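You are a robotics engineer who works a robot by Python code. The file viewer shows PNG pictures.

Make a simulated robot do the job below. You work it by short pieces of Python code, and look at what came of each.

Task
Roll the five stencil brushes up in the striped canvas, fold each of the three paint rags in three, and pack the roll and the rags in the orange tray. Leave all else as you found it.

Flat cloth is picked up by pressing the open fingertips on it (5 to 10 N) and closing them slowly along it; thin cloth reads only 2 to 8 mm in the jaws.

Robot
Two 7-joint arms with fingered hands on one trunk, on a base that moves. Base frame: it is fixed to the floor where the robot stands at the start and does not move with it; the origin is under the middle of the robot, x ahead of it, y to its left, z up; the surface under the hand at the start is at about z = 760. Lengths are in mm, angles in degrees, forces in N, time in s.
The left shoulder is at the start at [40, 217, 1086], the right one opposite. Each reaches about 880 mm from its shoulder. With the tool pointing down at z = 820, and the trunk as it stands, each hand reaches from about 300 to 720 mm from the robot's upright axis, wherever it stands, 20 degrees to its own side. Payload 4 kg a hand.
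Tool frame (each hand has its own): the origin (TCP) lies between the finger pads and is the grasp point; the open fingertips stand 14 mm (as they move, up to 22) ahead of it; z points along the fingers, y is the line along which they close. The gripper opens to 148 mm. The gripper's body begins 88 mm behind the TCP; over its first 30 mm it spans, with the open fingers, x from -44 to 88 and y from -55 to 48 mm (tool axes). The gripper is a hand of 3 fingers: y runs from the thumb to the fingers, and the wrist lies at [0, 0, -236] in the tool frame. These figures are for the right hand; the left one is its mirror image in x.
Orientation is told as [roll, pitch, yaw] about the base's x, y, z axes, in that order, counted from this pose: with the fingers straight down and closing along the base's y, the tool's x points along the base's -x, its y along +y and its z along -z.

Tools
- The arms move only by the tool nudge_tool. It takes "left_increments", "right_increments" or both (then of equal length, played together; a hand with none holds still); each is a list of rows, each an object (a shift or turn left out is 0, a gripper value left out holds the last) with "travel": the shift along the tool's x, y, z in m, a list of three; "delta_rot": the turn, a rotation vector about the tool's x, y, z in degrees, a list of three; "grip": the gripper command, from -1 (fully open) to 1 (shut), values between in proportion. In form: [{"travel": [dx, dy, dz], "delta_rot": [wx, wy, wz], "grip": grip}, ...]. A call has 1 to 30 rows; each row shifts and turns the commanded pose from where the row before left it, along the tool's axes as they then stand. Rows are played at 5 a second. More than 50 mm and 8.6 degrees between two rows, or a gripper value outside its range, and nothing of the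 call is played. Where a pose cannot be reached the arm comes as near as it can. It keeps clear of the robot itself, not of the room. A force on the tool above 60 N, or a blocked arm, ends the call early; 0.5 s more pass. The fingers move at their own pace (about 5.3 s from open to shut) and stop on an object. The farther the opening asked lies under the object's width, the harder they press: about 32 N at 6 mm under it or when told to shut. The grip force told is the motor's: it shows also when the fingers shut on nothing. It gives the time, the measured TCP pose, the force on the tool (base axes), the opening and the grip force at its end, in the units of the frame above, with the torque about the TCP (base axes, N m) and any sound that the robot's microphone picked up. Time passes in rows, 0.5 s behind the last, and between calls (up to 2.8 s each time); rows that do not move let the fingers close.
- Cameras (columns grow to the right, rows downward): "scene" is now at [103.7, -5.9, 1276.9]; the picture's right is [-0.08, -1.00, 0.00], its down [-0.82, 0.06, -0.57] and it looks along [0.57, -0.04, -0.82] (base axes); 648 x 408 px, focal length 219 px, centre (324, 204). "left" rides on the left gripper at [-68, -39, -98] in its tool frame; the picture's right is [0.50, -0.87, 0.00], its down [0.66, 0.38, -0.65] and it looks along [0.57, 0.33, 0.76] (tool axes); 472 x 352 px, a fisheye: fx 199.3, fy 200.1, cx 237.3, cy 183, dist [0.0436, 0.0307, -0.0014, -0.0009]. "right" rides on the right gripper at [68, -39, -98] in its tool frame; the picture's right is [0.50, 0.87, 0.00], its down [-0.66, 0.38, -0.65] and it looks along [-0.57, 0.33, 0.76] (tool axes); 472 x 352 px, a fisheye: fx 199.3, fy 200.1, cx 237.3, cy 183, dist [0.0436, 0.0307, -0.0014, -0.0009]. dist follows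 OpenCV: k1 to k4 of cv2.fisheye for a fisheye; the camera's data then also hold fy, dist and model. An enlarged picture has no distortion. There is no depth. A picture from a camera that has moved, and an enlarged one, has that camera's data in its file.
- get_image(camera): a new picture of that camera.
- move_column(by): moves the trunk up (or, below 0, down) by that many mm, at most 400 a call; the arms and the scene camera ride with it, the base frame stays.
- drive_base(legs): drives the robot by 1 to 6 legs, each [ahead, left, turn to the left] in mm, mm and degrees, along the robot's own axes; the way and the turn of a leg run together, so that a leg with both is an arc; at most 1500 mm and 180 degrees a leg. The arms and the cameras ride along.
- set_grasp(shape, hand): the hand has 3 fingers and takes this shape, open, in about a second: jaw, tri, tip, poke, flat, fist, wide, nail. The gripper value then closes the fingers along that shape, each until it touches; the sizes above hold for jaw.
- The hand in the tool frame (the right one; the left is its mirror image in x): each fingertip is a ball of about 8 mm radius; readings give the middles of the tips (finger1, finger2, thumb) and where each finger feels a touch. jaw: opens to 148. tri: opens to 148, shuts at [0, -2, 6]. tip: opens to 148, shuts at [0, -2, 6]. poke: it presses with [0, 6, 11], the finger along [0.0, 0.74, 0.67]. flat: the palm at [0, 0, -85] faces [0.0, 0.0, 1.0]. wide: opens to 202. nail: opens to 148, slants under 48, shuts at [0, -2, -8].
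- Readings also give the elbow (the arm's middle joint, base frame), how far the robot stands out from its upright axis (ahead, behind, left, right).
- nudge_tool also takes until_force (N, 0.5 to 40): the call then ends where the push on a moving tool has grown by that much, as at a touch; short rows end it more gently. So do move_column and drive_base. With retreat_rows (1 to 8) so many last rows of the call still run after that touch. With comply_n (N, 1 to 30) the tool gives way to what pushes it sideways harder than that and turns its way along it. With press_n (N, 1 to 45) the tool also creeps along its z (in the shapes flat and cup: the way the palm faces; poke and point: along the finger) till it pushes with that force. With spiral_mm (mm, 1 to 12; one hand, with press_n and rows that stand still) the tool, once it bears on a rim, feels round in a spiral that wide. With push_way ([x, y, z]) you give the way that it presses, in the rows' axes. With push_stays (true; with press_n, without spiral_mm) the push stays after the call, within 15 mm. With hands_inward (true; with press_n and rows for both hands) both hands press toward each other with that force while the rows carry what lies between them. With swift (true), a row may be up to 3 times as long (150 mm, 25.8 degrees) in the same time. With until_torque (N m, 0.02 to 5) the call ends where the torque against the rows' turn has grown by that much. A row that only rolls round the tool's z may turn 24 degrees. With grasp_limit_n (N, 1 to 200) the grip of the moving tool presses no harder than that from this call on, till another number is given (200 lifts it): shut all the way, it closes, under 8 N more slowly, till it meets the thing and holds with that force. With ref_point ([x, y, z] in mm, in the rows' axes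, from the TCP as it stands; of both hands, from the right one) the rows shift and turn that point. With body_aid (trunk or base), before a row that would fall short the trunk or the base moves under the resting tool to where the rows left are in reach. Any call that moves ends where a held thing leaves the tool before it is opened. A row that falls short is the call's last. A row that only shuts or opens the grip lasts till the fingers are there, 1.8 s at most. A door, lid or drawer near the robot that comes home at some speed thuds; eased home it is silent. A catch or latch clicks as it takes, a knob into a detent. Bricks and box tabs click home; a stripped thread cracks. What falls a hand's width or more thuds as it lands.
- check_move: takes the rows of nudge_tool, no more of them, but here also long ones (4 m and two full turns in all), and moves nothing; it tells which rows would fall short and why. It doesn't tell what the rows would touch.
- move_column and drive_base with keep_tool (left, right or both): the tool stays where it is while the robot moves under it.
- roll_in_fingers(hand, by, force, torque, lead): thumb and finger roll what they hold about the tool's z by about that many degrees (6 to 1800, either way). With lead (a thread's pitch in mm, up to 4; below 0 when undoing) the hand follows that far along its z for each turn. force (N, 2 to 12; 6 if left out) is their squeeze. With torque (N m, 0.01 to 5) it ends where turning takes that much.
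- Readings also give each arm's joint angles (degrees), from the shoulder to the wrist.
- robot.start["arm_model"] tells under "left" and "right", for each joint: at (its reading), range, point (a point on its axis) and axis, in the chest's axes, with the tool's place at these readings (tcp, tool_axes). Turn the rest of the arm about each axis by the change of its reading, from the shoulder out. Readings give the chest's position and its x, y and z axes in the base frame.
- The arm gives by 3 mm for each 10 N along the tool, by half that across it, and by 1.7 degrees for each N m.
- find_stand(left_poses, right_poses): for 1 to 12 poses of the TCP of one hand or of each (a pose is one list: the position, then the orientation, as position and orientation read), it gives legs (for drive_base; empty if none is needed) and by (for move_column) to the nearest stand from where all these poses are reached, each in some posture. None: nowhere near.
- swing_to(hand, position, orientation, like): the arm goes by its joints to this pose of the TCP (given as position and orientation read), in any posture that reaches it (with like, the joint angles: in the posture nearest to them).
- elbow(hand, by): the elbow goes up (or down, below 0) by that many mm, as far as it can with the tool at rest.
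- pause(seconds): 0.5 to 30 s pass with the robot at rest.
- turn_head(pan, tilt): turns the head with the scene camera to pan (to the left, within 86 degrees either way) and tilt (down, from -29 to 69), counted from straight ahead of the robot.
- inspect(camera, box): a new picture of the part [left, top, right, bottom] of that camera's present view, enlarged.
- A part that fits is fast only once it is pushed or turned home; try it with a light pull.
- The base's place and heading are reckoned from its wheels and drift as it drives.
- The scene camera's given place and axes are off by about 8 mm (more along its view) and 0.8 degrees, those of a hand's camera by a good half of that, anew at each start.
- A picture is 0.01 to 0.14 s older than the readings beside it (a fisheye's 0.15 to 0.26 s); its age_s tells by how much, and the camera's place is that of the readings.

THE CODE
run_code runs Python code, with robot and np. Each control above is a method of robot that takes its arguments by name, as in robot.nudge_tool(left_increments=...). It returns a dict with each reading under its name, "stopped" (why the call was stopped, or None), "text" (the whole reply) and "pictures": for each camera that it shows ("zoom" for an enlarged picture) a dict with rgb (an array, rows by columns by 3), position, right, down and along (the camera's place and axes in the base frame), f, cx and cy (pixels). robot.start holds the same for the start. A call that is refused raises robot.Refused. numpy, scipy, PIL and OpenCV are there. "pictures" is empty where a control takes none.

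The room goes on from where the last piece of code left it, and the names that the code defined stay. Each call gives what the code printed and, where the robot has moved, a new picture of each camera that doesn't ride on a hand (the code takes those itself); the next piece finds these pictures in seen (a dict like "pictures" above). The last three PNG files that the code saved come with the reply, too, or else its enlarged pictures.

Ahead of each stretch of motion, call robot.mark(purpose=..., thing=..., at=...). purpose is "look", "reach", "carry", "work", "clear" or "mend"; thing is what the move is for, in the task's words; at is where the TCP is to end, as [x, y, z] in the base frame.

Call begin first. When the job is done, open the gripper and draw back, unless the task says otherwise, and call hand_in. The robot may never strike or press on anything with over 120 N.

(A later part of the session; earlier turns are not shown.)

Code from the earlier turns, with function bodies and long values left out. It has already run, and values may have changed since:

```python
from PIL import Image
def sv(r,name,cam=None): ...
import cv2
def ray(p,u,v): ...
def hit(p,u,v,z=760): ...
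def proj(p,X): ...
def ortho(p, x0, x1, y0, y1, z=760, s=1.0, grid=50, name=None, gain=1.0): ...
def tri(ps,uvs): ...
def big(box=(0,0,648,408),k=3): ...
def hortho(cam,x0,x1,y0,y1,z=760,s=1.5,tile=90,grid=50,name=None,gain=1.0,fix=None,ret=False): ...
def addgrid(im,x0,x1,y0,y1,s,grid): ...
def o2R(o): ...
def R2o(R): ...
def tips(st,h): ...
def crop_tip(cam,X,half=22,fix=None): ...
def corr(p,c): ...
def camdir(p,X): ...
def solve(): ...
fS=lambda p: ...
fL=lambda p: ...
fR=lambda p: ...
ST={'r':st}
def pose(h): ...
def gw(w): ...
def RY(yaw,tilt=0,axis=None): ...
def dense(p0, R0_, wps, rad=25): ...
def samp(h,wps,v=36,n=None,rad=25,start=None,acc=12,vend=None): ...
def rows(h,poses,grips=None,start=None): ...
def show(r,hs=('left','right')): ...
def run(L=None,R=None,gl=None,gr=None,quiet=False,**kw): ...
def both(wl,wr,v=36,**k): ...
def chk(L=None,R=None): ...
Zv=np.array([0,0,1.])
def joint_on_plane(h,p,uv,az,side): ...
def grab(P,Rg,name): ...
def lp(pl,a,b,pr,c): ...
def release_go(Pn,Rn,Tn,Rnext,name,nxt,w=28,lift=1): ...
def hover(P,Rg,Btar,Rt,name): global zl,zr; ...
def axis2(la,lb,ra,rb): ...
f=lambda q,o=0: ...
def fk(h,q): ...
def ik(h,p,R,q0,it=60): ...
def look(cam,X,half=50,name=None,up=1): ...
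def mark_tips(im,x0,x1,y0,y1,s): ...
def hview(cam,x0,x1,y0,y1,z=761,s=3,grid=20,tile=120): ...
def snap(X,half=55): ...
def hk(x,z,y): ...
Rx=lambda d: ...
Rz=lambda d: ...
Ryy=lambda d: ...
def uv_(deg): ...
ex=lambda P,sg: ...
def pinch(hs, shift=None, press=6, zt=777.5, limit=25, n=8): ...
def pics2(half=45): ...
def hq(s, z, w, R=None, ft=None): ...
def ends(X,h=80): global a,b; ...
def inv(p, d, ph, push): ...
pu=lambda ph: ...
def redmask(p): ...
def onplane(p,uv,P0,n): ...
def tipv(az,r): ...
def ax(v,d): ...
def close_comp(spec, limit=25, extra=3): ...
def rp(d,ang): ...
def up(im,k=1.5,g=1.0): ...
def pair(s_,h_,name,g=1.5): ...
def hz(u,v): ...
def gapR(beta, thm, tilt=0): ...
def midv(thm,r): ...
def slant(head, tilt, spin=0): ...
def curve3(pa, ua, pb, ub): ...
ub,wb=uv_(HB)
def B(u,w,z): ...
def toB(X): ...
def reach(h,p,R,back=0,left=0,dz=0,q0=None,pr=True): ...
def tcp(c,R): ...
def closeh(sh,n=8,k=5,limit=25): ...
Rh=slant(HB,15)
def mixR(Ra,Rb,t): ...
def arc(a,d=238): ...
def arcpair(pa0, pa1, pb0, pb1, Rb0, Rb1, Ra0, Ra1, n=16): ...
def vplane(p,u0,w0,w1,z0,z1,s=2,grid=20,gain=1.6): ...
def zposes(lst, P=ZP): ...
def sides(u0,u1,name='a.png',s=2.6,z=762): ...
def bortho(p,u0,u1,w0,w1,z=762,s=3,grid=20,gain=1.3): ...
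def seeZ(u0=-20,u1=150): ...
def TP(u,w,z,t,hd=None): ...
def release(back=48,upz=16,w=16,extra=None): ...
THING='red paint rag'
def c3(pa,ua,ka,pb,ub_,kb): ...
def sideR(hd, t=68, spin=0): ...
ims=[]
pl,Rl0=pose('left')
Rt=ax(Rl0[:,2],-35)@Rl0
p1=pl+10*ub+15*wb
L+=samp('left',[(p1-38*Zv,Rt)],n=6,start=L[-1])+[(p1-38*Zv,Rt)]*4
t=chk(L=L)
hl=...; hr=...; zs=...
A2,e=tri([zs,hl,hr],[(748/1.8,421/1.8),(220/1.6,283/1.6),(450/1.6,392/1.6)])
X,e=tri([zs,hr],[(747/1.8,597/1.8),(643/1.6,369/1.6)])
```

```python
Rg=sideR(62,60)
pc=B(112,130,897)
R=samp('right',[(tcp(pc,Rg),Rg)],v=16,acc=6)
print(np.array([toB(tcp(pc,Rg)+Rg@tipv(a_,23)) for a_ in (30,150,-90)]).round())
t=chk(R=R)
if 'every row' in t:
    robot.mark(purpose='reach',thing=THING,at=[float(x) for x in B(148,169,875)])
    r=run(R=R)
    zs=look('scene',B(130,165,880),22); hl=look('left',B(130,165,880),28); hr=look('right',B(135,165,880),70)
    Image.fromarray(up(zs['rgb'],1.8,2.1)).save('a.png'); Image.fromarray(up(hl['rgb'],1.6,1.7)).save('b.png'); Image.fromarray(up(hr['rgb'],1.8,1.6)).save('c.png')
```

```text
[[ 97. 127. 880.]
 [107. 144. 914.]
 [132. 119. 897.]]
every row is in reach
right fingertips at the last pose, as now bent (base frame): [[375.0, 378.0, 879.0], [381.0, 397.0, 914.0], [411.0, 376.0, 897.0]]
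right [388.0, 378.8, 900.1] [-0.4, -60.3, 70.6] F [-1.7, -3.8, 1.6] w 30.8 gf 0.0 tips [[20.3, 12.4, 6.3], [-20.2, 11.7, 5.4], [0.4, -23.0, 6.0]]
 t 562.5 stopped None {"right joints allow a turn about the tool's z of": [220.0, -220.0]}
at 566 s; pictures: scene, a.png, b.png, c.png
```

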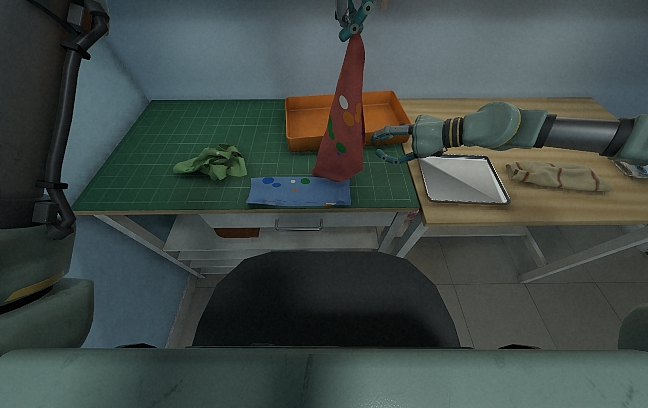

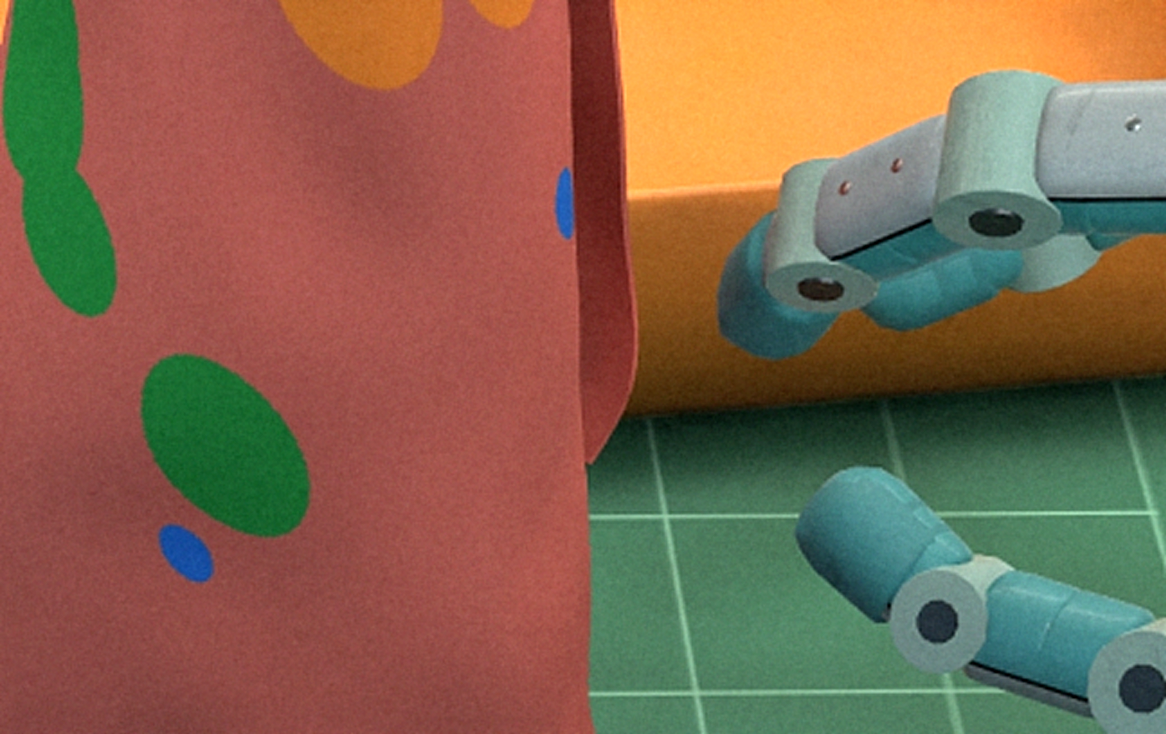

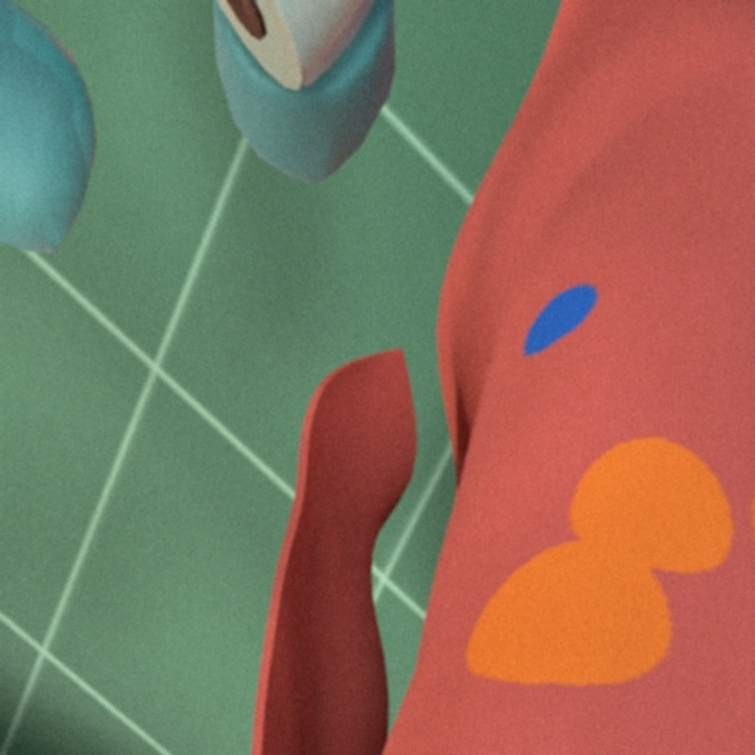

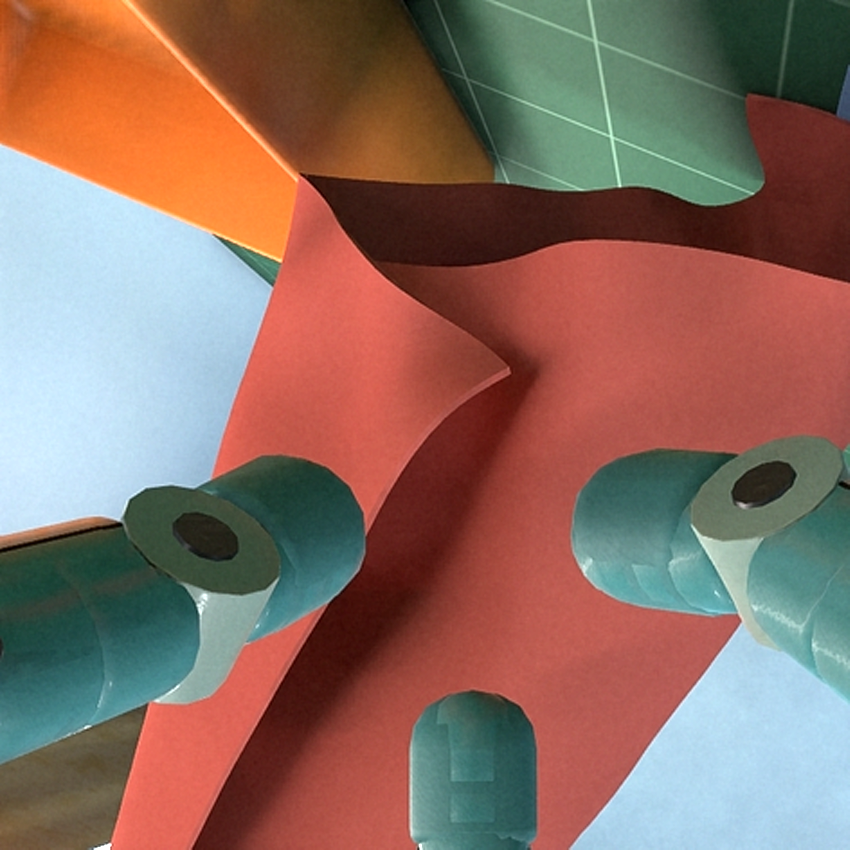

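```python
A2,e=tri([zs,hr],[(592/1.8,464/1.8),(510/1.8,372/1.8)]); print('A',toB(A2).round(1),e)
Eh=c3(zs,[(615,430),(634,380),(637,330),(630,260),(625,170),(618,60)],1.8,hr,[(510,372),(470,395),(430,432),(395,480),(368,530),(330,600),(270,700),(195,840)],1.8)
tp=tips(ST['r'],'right'); print('tips',np.array([toB(x) for x in tp]).round(),'in left cam',(proj(hl,tp)*1.6).round(),'in scene',(proj(zs,tp)*1.8).round())
print('A, hem in left cam',(proj(hl,np.vstack([A2,Eh]))*1.6).round())
off=(proj(hl,A2)[0]*1.6-[402,349]); print('off',off)
for uv in [(500,150),(445,270),(437,340),(455,470),(440,580),(415,680)]:
    print(uv,[toB(hit(hl,(uv[0]+off[0])/1.6,(uv[1]+off[1])/1.6,z)).round().tolist() for z in (840,880,920)])
for uv in [(572,60),(577,250),(582,400),(590,650)]:
    dd=ray(zs,uv[0]/1.8,uv[1]/1.8); o=np.array(zs['position']); print(uv,[toB(o+dd*(uu-toB(o)[0])/(dd@ub)).round().tolist() for uu in (90,110,130)])
```

```text
A [129.5 162.1 861.6] [array([ 0.3, -2.9]), array([ 2.8, -1.3])]
[[131.0, 159.0, 866.0], [135.0, 156.0, 873.0], [137.0, 157.0, 882.0], [139.0, 160.0, 894.0], [142.0, 163.0, 909.0], [145.0, 166.0, 927.0]]
tips [[ 97. 127. 879.]
 [107. 144. 915.]
 [133. 119. 897.]] in left cam [[ 269. -268.]
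 [ 291.    1.]
 [  25.   89.]] in scene [[856. 512.]
 [783. 288.]
 [897. 270.]]
A, hem in left cam [[397. 312.]
 [363. 314.]
 [325. 338.]
 [307. 374.]
 [299. 430.]
 [286. 494.]
 [268. 579.]]
off [ -5.36695348 -37.12139657]
(500, 150) [[110.0, 161.0, 840.0], [105.0, 164.0, 880.0], [100.0, 166.0, 920.0]]
(445, 270) [[124.0, 161.0, 840.0], [117.0, 164.0, 880.0], [111.0, 166.0, 920.0]]
(437, 340) [[130.0, 164.0, 840.0], [123.0, 166.0, 880.0], [116.0, 169.0, 920.0]]
(455, 470) [[139.0, 174.0, 840.0], [131.0, 175.0, 880.0], [123.0, 176.0, 920.0]]
(440, 580) [[151.0, 179.0, 840.0], [141.0, 180.0, 880.0], [132.0, 180.0, 920.0]]
(415, 680) [[163.0, 183.0, 840.0], [152.0, 183.0, 880.0], [142.0, 183.0, 920.0]]
(572, 60) [[90.0, 184.0, 968.0], [110.0, 180.0, 953.0], [130.0, 176.0, 938.0]]
(577, 250) [[90.0, 179.0, 936.0], [110.0, 175.0, 920.0], [130.0, 170.0, 904.0]]
(582, 400) [[90.0, 175.0, 909.0], [110.0, 170.0, 891.0], [130.0, 165.0, 874.0]]
(590, 650) [[90.0, 166.0, 857.0], [110.0, 161.0, 837.0], [130.0, 156.0, 817.0]]
at 566 s; pictures: none, as the robot has not moved
```

```python
pr,Rr0=pose('right'); dU=pr-tp[1]
wr=[(B(117,162,906)+dU,Rr0),(B(130,168.5,901)+dU,Rr0),(B(150,172,897)+dU,Rr0)]
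R=samp('right',wr,v=7,acc=3,rad=8)
r=run(R=R)
print(np.array([toB(x) for x in tips(r,'right')]).round())
zs=look('scene',B(140,165,880),22); hl=look('left',B(140,165,880),28); hr=look('right',pose('right')[0],70)
Image.fromarray(up(zs['rgb'],1.5,2.1)).save('a.png'); Image.fromarray(up(hl['rgb'],1.5,1.7)).save('b.png'); Image.fromarray(up(hr['rgb'],1.6,1.6)).save('c.png')
```

```text
right [425.9, 413.5, 881.7] [-0.3, -60.2, 70.7] F [-1.5, -3.9, 0.8] w 30.8 gf 0.1 tips [[20.3, 12.4, 6.3], [-20.2, 11.7, 5.4], [0.4, -23.0, 6.0]]
 t 570.7 stopped None {"right joints allow a turn about the tool's z of": [220.0, -220.0]}
[[140. 156. 861.]
 [149. 172. 897.]
 [176. 148. 878.]]
at 575 s; pictures: scene, a.png, b.png, c.png
```

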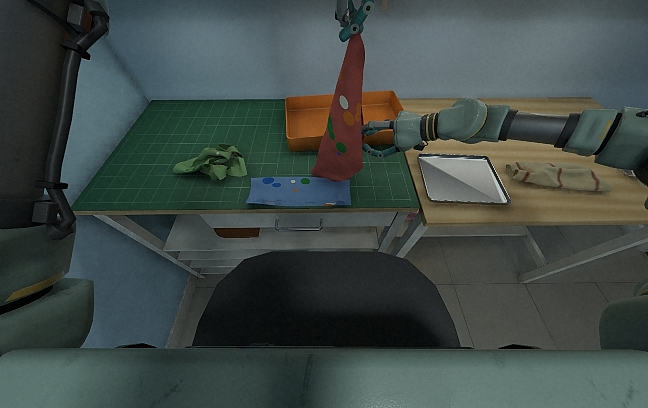

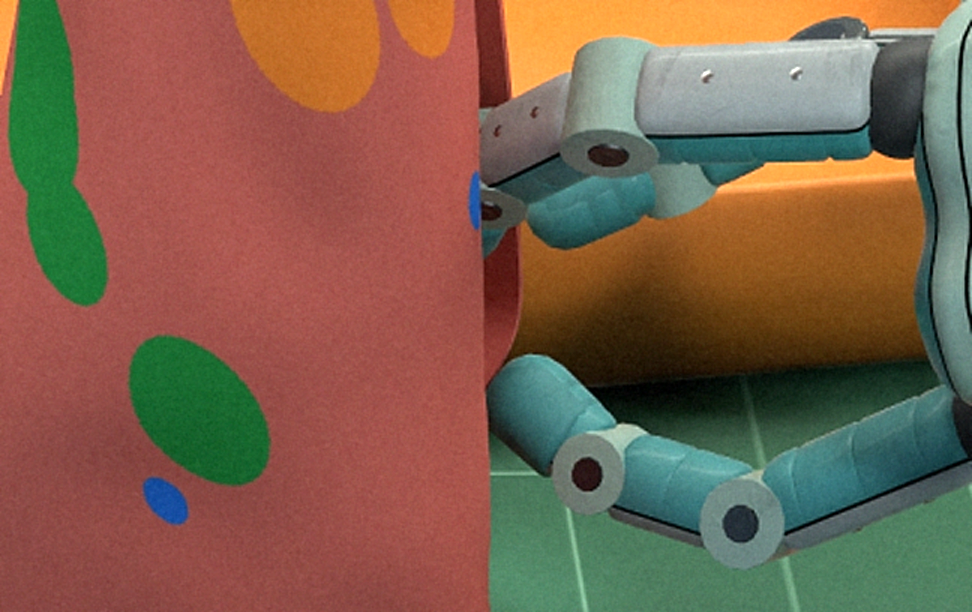

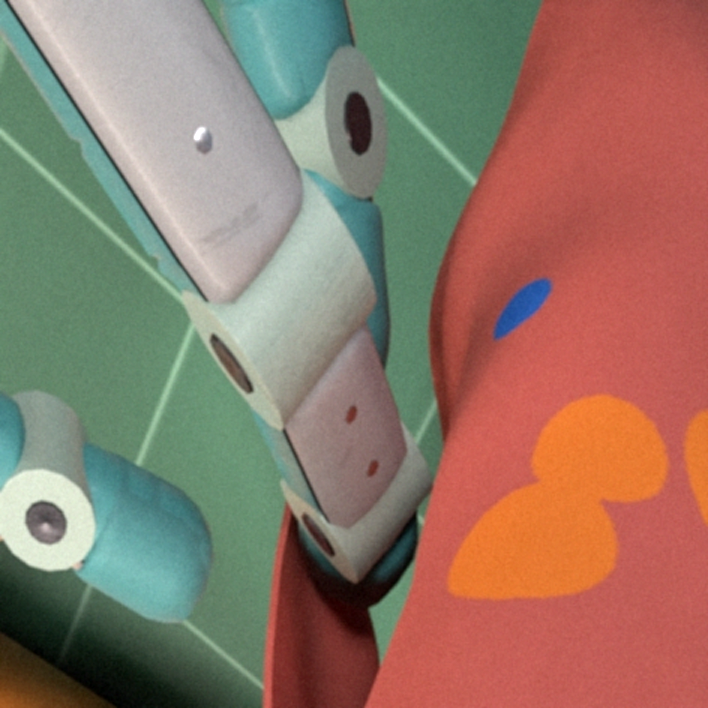

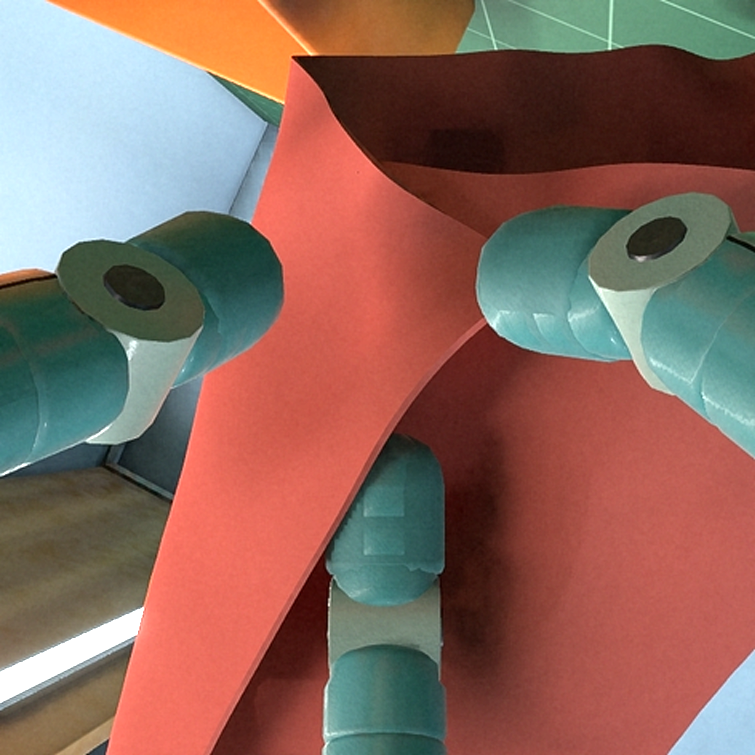

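```python
r=closeh({'right':6*ub+4*wb+1*Zv},n=10,k=4,limit=13)
zs=look('scene',B(140,165,880),22); hl=look('left',B(150,165,880),28); hr=look('right',pose('right')[0],70)
Image.fromarray(up(zs['rgb'],1.5,2.1)).save('a.png'); Image.fromarray(up(hl['rgb'],1.5,1.7)).save('b.png'); Image.fromarray(up(hr['rgb'],1.6,1.6)).save('c.png')
print(ST['r']['left_fingertips'],ST['r']['left_gripper_force'])
```

```text
right [431.8, 418.2, 882.5] [-0.4, -60.3, 70.7] F [-1.3, -3.7, 1.7] w 0.0 gf 13.2 tips [[3.3, 1.5, 6.5], [-5.8, 3.8, 7.9], [0.4, -7.2, 7.7]]
 t 578.6 stopped None {'left_mean force': [-0.58, -0.22, -1.18], 'right_mean force': [-1.52, -3.43, 1.44], "right joints allow a turn about the tool's z of": [220.0, -220.0]}
[[-0.1, -14.7, 0.7], [-22.1, 6.0, -5.7], [0.2, 14.3, -2.5]] 24.6
at 582 s; pictures: scene, a.png, b.png, c.png
```

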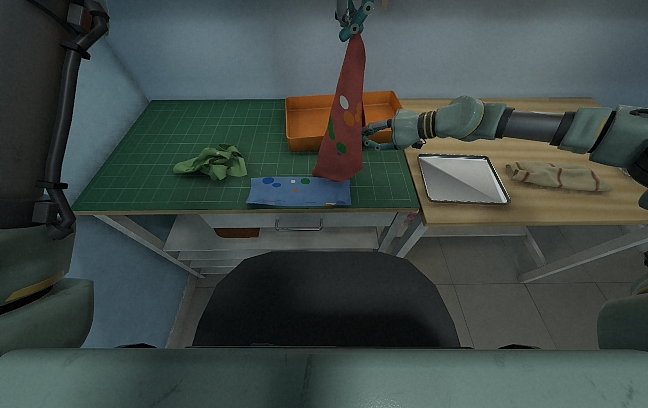

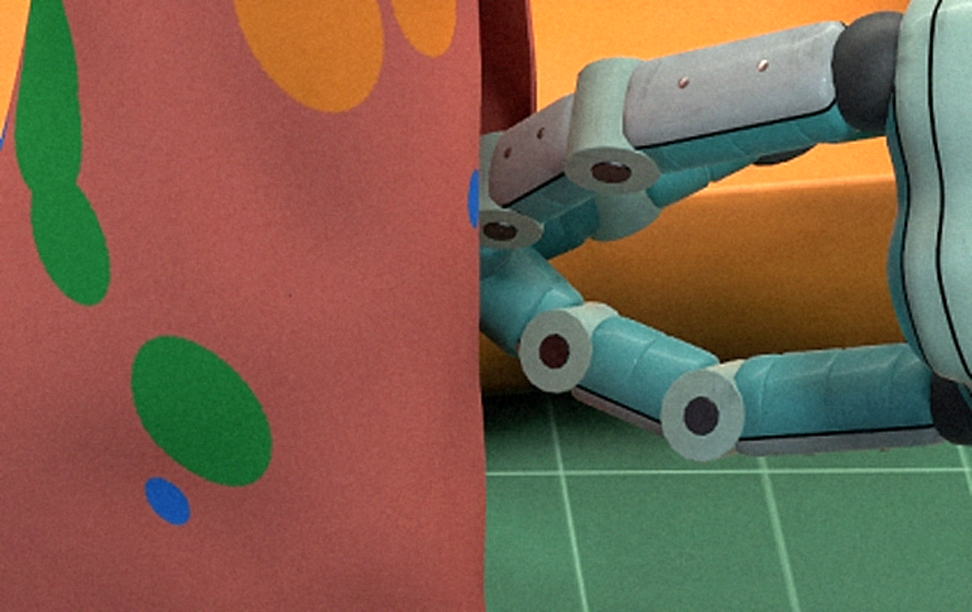

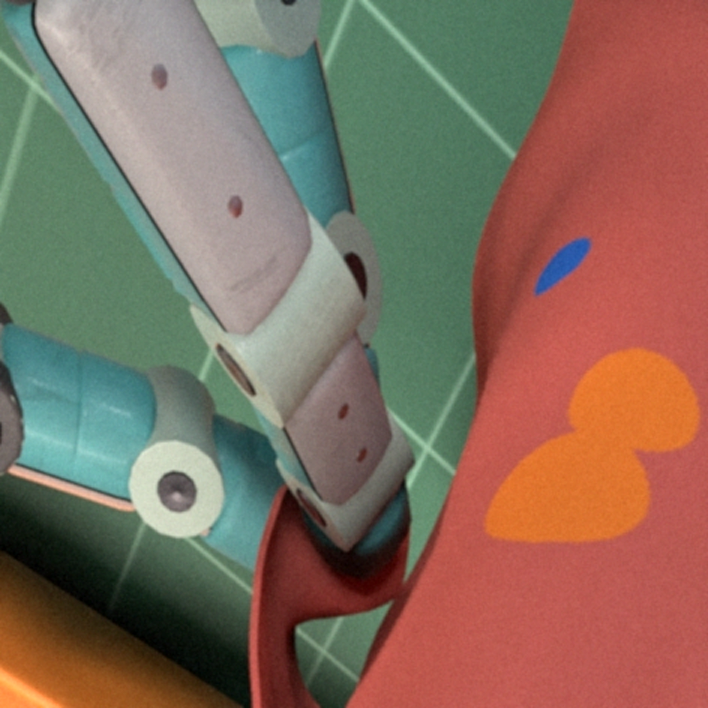

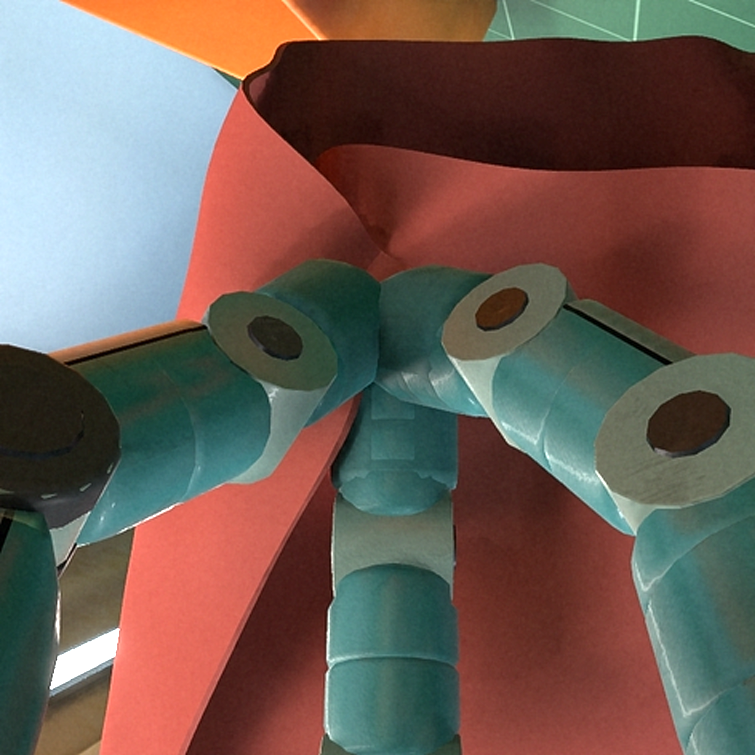

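```python
pl,Rl0=pose('left'); pr,Rr0=pose('right')
print(toB(pl),toB(pr),np.linalg.norm(pl-pr))
L,R=arcpair(pl,B(150,285,1095),pr,B(150,30,1095),Rr0,Rh,Rl0,Rh,n=26)
t=chk(L,R)
if 'every row' in t:
    robot.mark(purpose='work',thing=THING,at=[float(x) for x in R[-1][0]])
    r=run(L[:7],R[:7])
    zs=look('scene',B(150,180,960),70); Image.fromarray(up(zs['rgb'],1.6,2.0)).save('a.png')
    hr=look('right',pose('right')[0],70); Image.fromarray(up(hr['rgb'],1.4,1.6)).save('b.png')
```

```text
[ 150.62140466  230.1667058  1125.9       ] [159.39440909 157.72476772 882.5       ] 254.10304996201847
every row is in reach
left fingertips at the last pose, as now bent (base frame): [[419.0, 545.0, 1100.0], [394.0, 563.0, 1100.0], [390.0, 540.0, 1095.0]]
right fingertips at the last pose, as now bent (base frame): [[442.0, 287.0, 1088.0], [439.0, 297.0, 1087.0], [450.0, 293.0, 1091.0]]
left [411.2, 502.1, 1118.2] [6.8, 13.0, -144.0] F [-0.7, -1.0, -0.5] w 0.0 gf 25.1 tips [[-0.1, -14.7, 0.7], [-22.1, 5.4, -6.3], [0.2, 14.3, -2.5]]
right [438.2, 363.8, 913.8] [-9.4, -45.9, 82.4] F [-0.9, -2.9, 0.7] w 0.0 gf 12.9 tips [[3.3, 1.5, 6.5], [-5.2, 5.8, 7.6], [0.4, -7.2, 7.7]]
 t 586.8 stopped None {"left joints allow a turn about the tool's z of": [300.0, -30.0], "right joints allow a turn about the tool's z of": [170.0, -210.0]}
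at 590 s; pictures: scene, a.png, b.png
```

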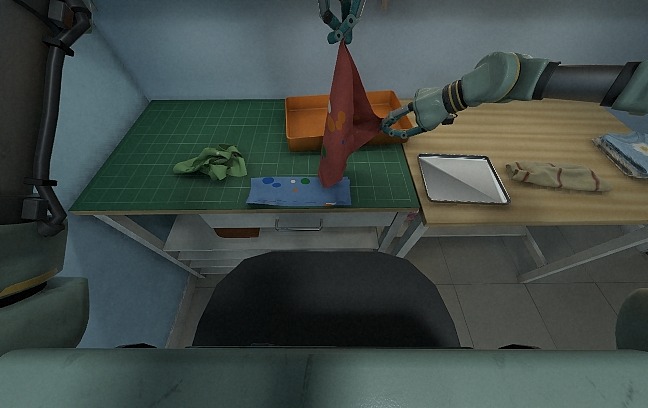

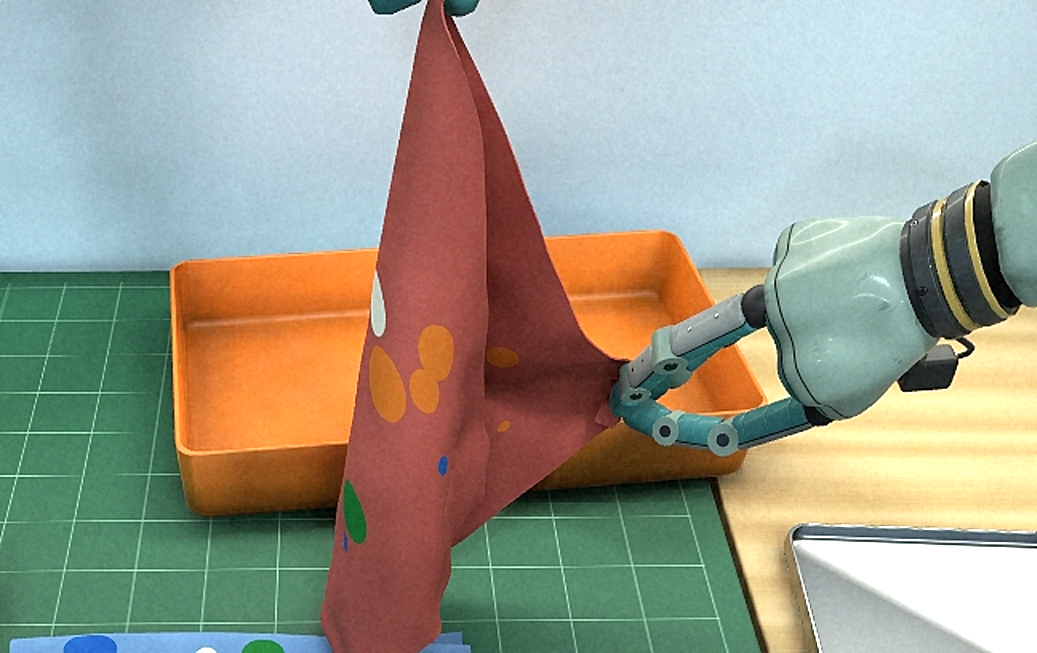

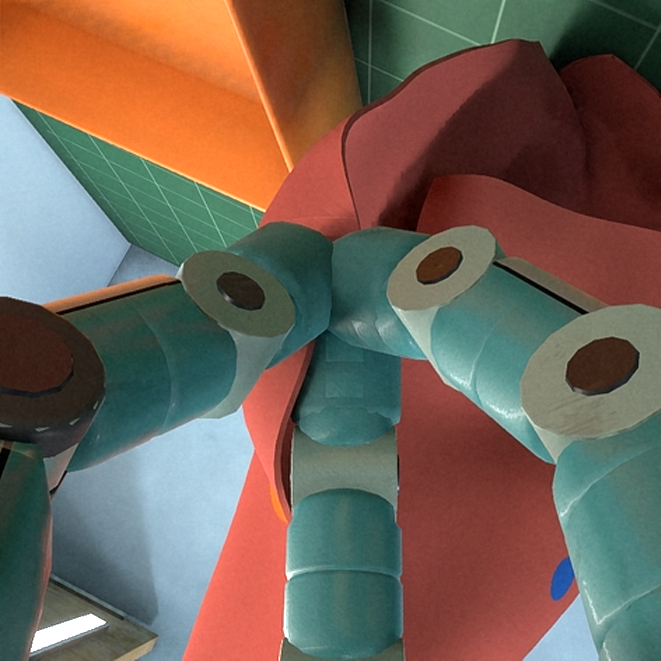

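```python
pl,Rl0=pose('left'); pr,Rr0=pose('right')
L,R=arcpair(pl,B(170,288,1105),pr,B(170,28,1105),Rr0,Rh,Rl0,Rh,n=20)
bump=lambda i:Zv*30*np.sin(np.pi*min(1,(i+1)/20)**0.6)
L=[(p+bump(i),Q) for i,(p,Q) in enumerate(L)]; R=[(p+bump(i),Q) for i,(p,Q) in enumerate(R)]
t=chk(L,R)
if 'every row' in t:
    r=run(L,R)
    snap(B(170,160,960),78)
```

```text
every row is in reach
left fingertips at the last pose, as now bent (base frame): [[437.0, 550.0, 1110.0], [413.0, 569.0, 1110.0], [409.0, 546.0, 1105.0]]
right fingertips at the last pose, as now bent (base frame): [[462.0, 287.0, 1098.0], [458.0, 296.0, 1096.0], [470.0, 292.0, 1100.0]]
left [422.6, 548.1, 1104.9] [-15.0, -0.1, 98.5] F [-0.4, -0.1, -1.4] w 0.0 gf 24.8 tips [[-0.1, -14.7, 0.7], [-23.2, 5.5, -6.5], [0.2, 14.3, -2.5]]
right [462.1, 290.9, 1105.0] [-14.7, -0.1, 98.2] F [0.3, -1.0, -0.1] w 0.0 gf 3.0 tips [[5.8, 3.6, 6.5], [-7.4, 4.7, 7.1], [-0.1, -7.1, 5.5]]
 t 597.2 stopped None {"left joints allow a turn about the tool's z of": [190.0, -150.0], "right joints allow a turn about the tool's z of": [170.0, -170.0]}
at 600 s; pictures: scene, a.png, b.png
```

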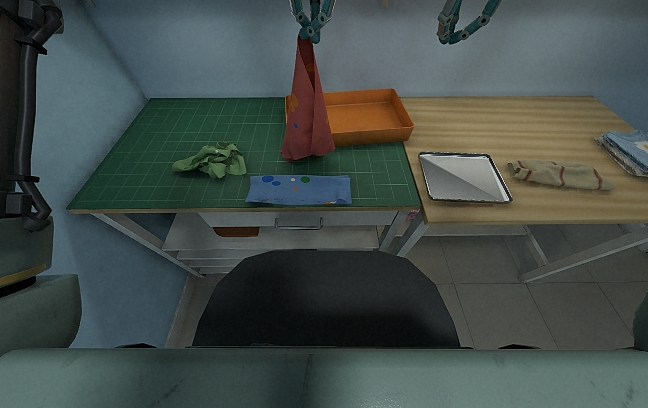

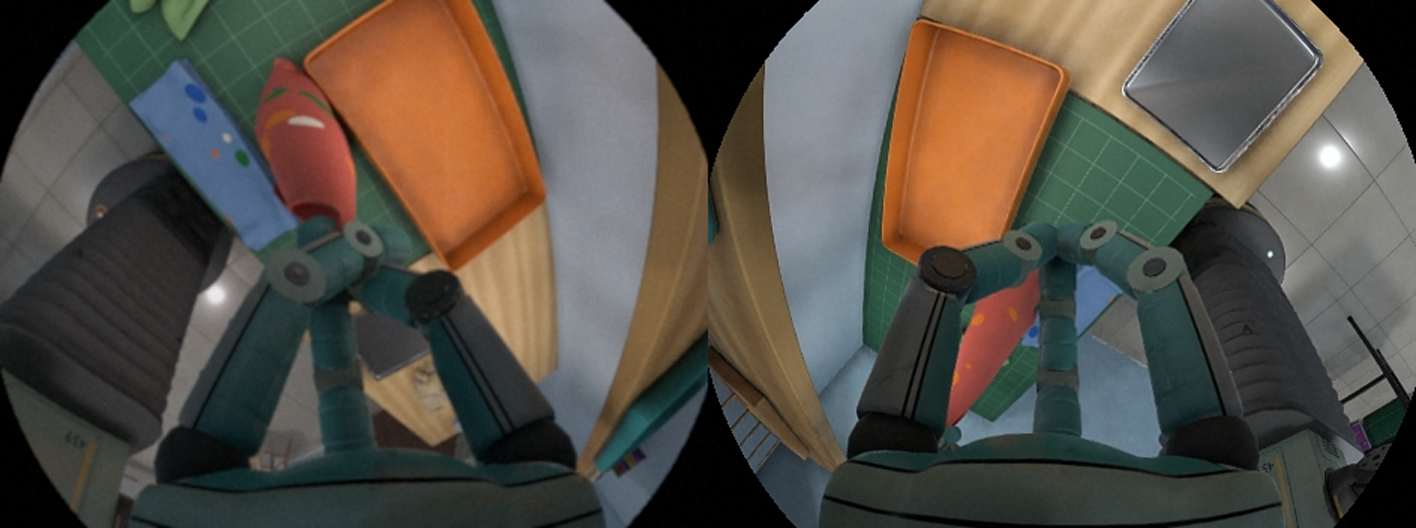

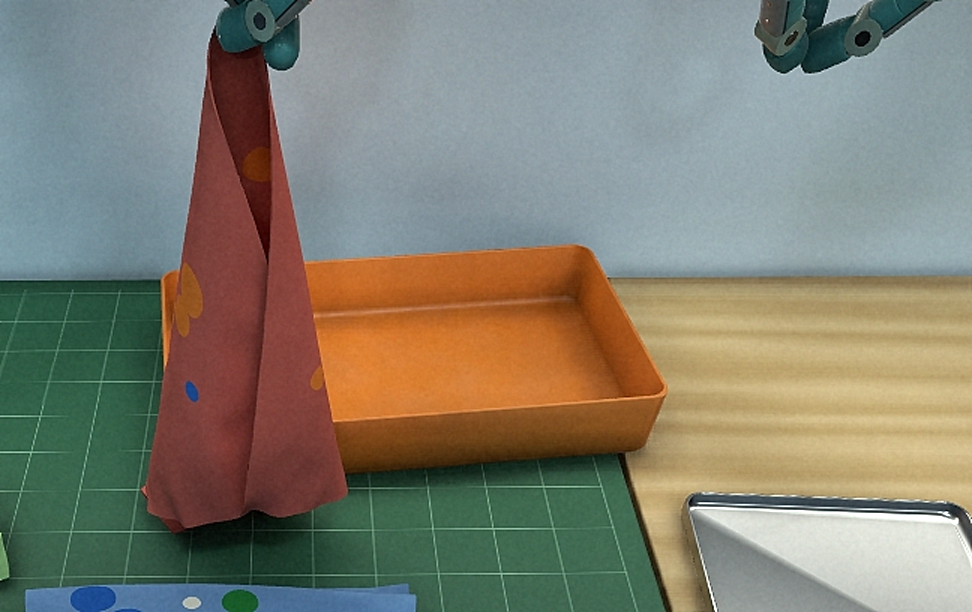

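```python
zs=look('scene',B(160,290,850),36); hl=look('left',B(160,290,850),45); hr=look('right',B(160,290,850),36)
Image.fromarray(up(zs['rgb'],1.8,2.1)).save('a.png'); Image.fromarray(up(hl['rgb'],1.6,1.5)).save('b.png'); Image.fromarray(up(hr['rgb'],1.6,1.6)).save('c.png')
```

```text
at 605 s; pictures: a.png, b.png, c.png
```

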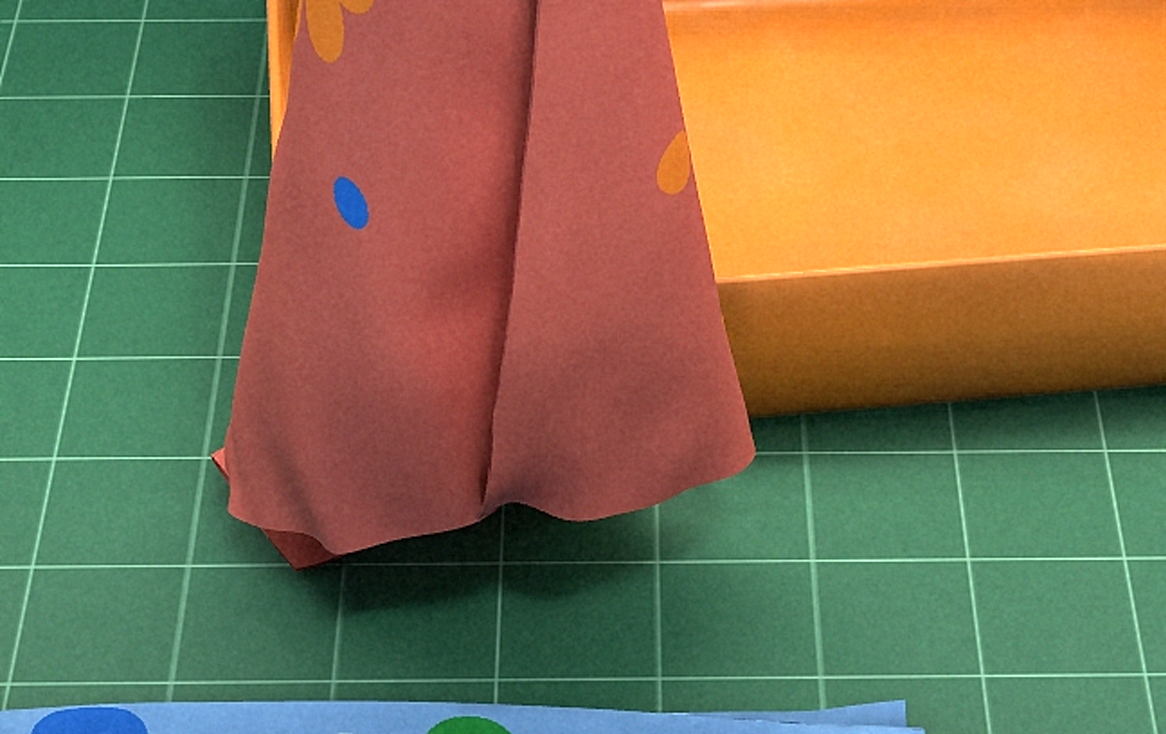

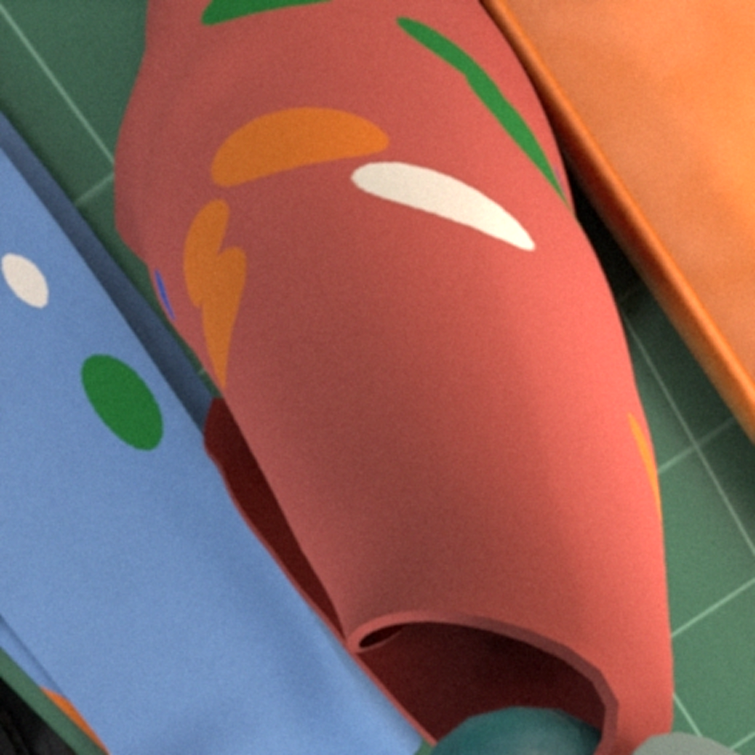

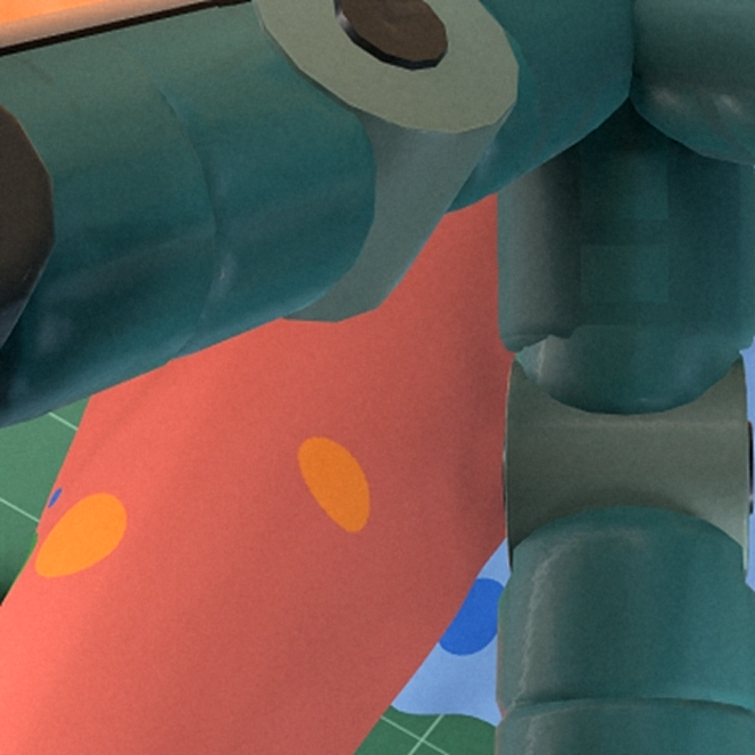

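```python
pl,Rl0=pose('left'); pr,Rr0=pose('right')
n=22; k=np.arange(n)+0.5; w_=np.sin(np.pi*k/n)**0.7; s=np.cumsum(w_)/w_.sum()
p1=B(165,240,1166)
L=[]
for i,x in enumerate(s):
    f=min(1,(i+1)/6); f=f*f*(3-2*f)
    L.append((pl+(p1-pl)*np.array([x,x,f]),ax(Rl0[:,2],-153*x)@Rl0))
L+=[L[-1]]*8
Rg=sideR(80,62); pw=B(150,85,895)
R=samp('right',[(B(160,20,990),mixR(Rr0,Rg,0.55)),(pw,Rg)],n=22)+[(pw,Rg)]*8
t=chk(L,R)
if 'every row' in t:
    robot.mark(purpose='mend',thing=THING,at=[float(x) for x in pw])
    r=run(L,R,gr=gw(32),grasp_limit_n=25)
    zs=look('scene',B(160,230,900),50)
    Image.fromarray(up(zs['rgb'],1.6,2.1)).save('a.png')
    hl=look('left',B(160,230,880),45); Image.fromarray(up(hl['rgb'],1.4,1.6)).save('b.png')
```

```text
every row is in reach
left fingertips at the last pose, as now bent (base frame): [[412.0, 505.0, 1164.0], [421.0, 477.0, 1172.0], [437.0, 496.0, 1173.0]]
right fingertips at the last pose, as now bent (base frame): [[429.0, 347.0, 887.0], [430.0, 353.0, 898.0], [440.0, 349.0, 892.0]]
Traceback (most recent call last):
  File "code172", line 14, in <module>
    r=run(L,R,gr=gw(32),grasp_limit_n=25)
  File "code9", line 57, in run
    r=robot.nudge_tool(**{k:v[i:i+30] for k,v in a.items()},**kw); ST['r']=r
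Refused: row 8 steps farther than a row can; nothing moved
at 608 s; pictures: scene
```

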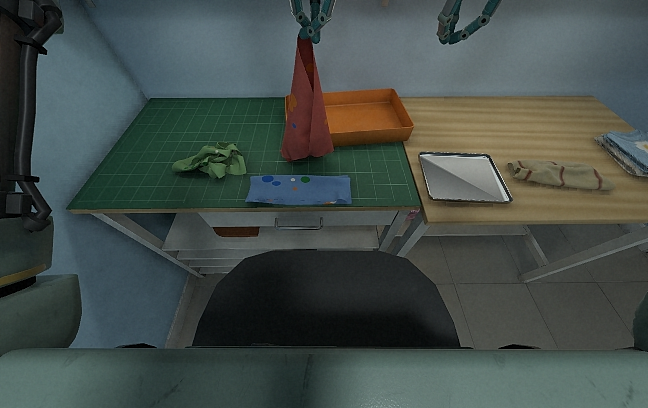

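```python
n=25; k=np.arange(n)+0.5; w_=np.minimum(1,np.minimum(k/3,(n-k)/5)); s=np.cumsum(w_)/w_.sum()
L=[]
for i,x in enumerate(s):
    f=min(1,(i+1)/6); f=f*f*(3-2*f)
    L.append((pl+(p1-pl)*np.array([x,x,f]),ax(Rl0[:,2],-153*x)@Rl0))
L+=[L[-1]]*5
R=samp('right',[(B(160,20,990),mixR(Rr0,Rg,0.55)),(pw,Rg)],n=25)+[(pw,Rg)]*5
r=run(L,R,gr=gw(32),grasp_limit_n=25)
zs=look('scene',B(160,230,900),50)
Image.fromarray(up(zs['rgb'],1.6,2.1)).save('a.png')
hl=look('left',B(160,230,880),45); Image.fromarray(up(hl['rgb'],1.4,1.6)).save('b.png')
```

```text
left [425.3, 499.2, 1167.6] [13.5, 6.7, -107.8] F [-0.1, -0.3, -1.1] w 0.0 gf 25.2 tips [[-0.1, -14.7, 0.7], [-23.0, 3.8, -6.7], [0.2, 14.3, -2.5]]
right [432.9, 344.6, 894.7] [0.0, -61.9, 88.6] F [-1.6, -4.0, 0.5] w 33.2 gf 0.1 tips [[21.4, 11.3, 5.5], [-21.4, 11.8, 5.9], [-0.2, -24.8, 5.5]]
 t 616.8 stopped None {'left_mean force': [-0.21, -0.04, -0.68], 'right_mean force': [-1.41, -3.65, 0.49], "left joints allow a turn about the tool's z of": [320.0, -20.0], "right joints allow a turn about the tool's z of": [210.0, -170.0]}
at 620 s; pictures: scene, a.png, b.png
```

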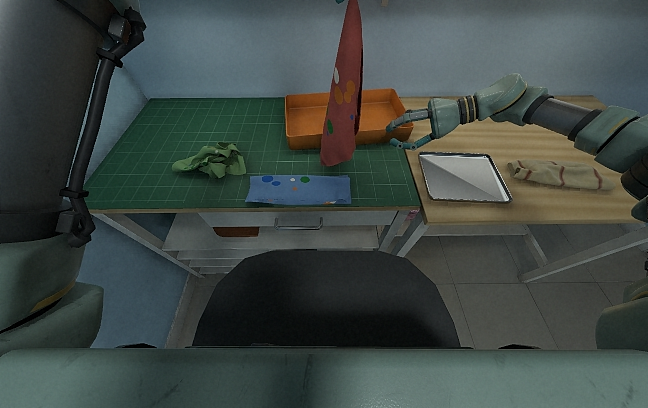

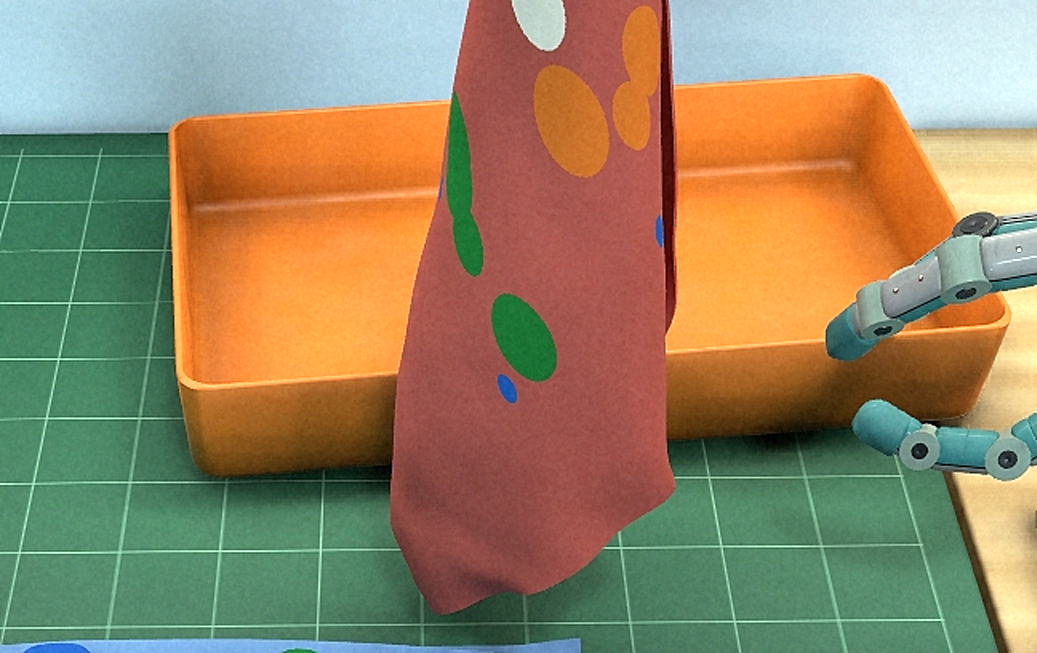

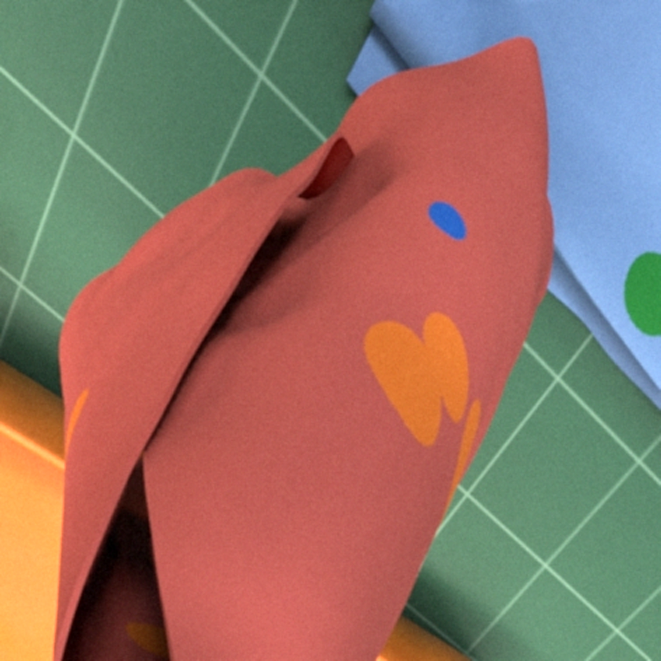

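```python
def spot_angle():
    p=fL(robot.get_image(camera='left')['pictures']['left'])
    im=p['rgb'].astype(int); c=proj(p,B(165,240,960))[0]
    m=((im[...,2]-im[...,0]>60)&(im[...,2]-im[...,1]>55)).astype(np.uint8)
    red=((im[...,0]-im[...,1]>45)&(im[...,0]-im[...,2]>45)).astype(np.uint8)
    n,lab,st,ce=cv2.connectedComponentsWithStats(m); best=None
    for i in range(1,n):
        ring=cv2.dilate((lab==i).astype(np.uint8),np.ones((9,9),np.uint8))-cv2.dilate((lab==i).astype(np.uint8),np.ones((5,5),np.uint8))
        fr=red[ring>0].mean()
        if fr>0.8 and (best is None or st[i,4]>best[0]): best=(st[i,4],ce[i])
    if best is None: return None
    X=toB(hit(p,*best[1],975)); return float(np.degrees(np.arctan2(X[1]-240,X[0]-167))%360),X.round().tolist()
for i in range(14):
    print(i,spot_angle())
```

```text
0 None
1 None
2 None
3 None
4 None
5 None
6 None
7 None
8 None
9 None
10 None
11 None
12 None
13 None
at 631 s; pictures: none, as the robot has not moved
```

```python
def topview():
    z=fL(robot.inspect(camera='left',box=BOX)['pictures']['zoom']); return z
p=fL(robot.get_image(camera='left')['pictures']['left']); c=proj(p,B(165,240,930))[0]
BOX=[int(c[0]-45),int(c[1]-45),int(c[0]+45),int(c[1]+45)]
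def spot_angle(z):
    im=z['rgb'].astype(int)
    m=((im[...,2]-im[...,0]>55)&(im[...,2]>1.7*im[...,0])).astype(np.uint8)
    red=((im[...,0]-im[...,1]>25)&(im[...,0]-im[...,2]>25)).astype(np.uint8)
    n,lab,st,ce=cv2.connectedComponentsWithStats(m); best=None
    for i in range(1,n):
        mm=(lab==i).astype(np.uint8); ring=cv2.dilate(mm,np.ones((17,17),np.uint8))-cv2.dilate(mm,np.ones((11,11),np.uint8))
        if red[ring>0].mean()>0.6 and (best is None or st[i,4]>best[0]): best=(st[i,4],ce[i])
    if best is None: return None
    X=toB(hit(z,*best[1],975)); return round(float(np.degrees(np.arctan2(X[1]-240,X[0]-167))%360)),X.round().tolist()
ims=[]
for i in range(10):
    z=topview(); print(i,spot_angle(z)); ims.append(cv2.resize(z['rgb'],(250,250)))
Image.fromarray(up(np.vstack([np.hstack(ims[:5]),np.hstack(ims[5:])]),1,1.6)).save('a.png')
```

```text
0 (218, [112.0, 197.0, 975.0])
1 (202, [103.0, 214.0, 975.0])
2 (195, [102.0, 223.0, 975.0])
3 (203, [104.0, 214.0, 975.0])
4 (216, [111.0, 198.0, 975.0])
5 (223, [115.0, 192.0, 975.0])
6 (213, [108.0, 202.0, 975.0])
7 (200, [103.0, 217.0, 975.0])
8 (196, [102.0, 222.0, 975.0])
9 (204, [104.0, 212.0, 975.0])
at 640 s; pictures: a.png
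```

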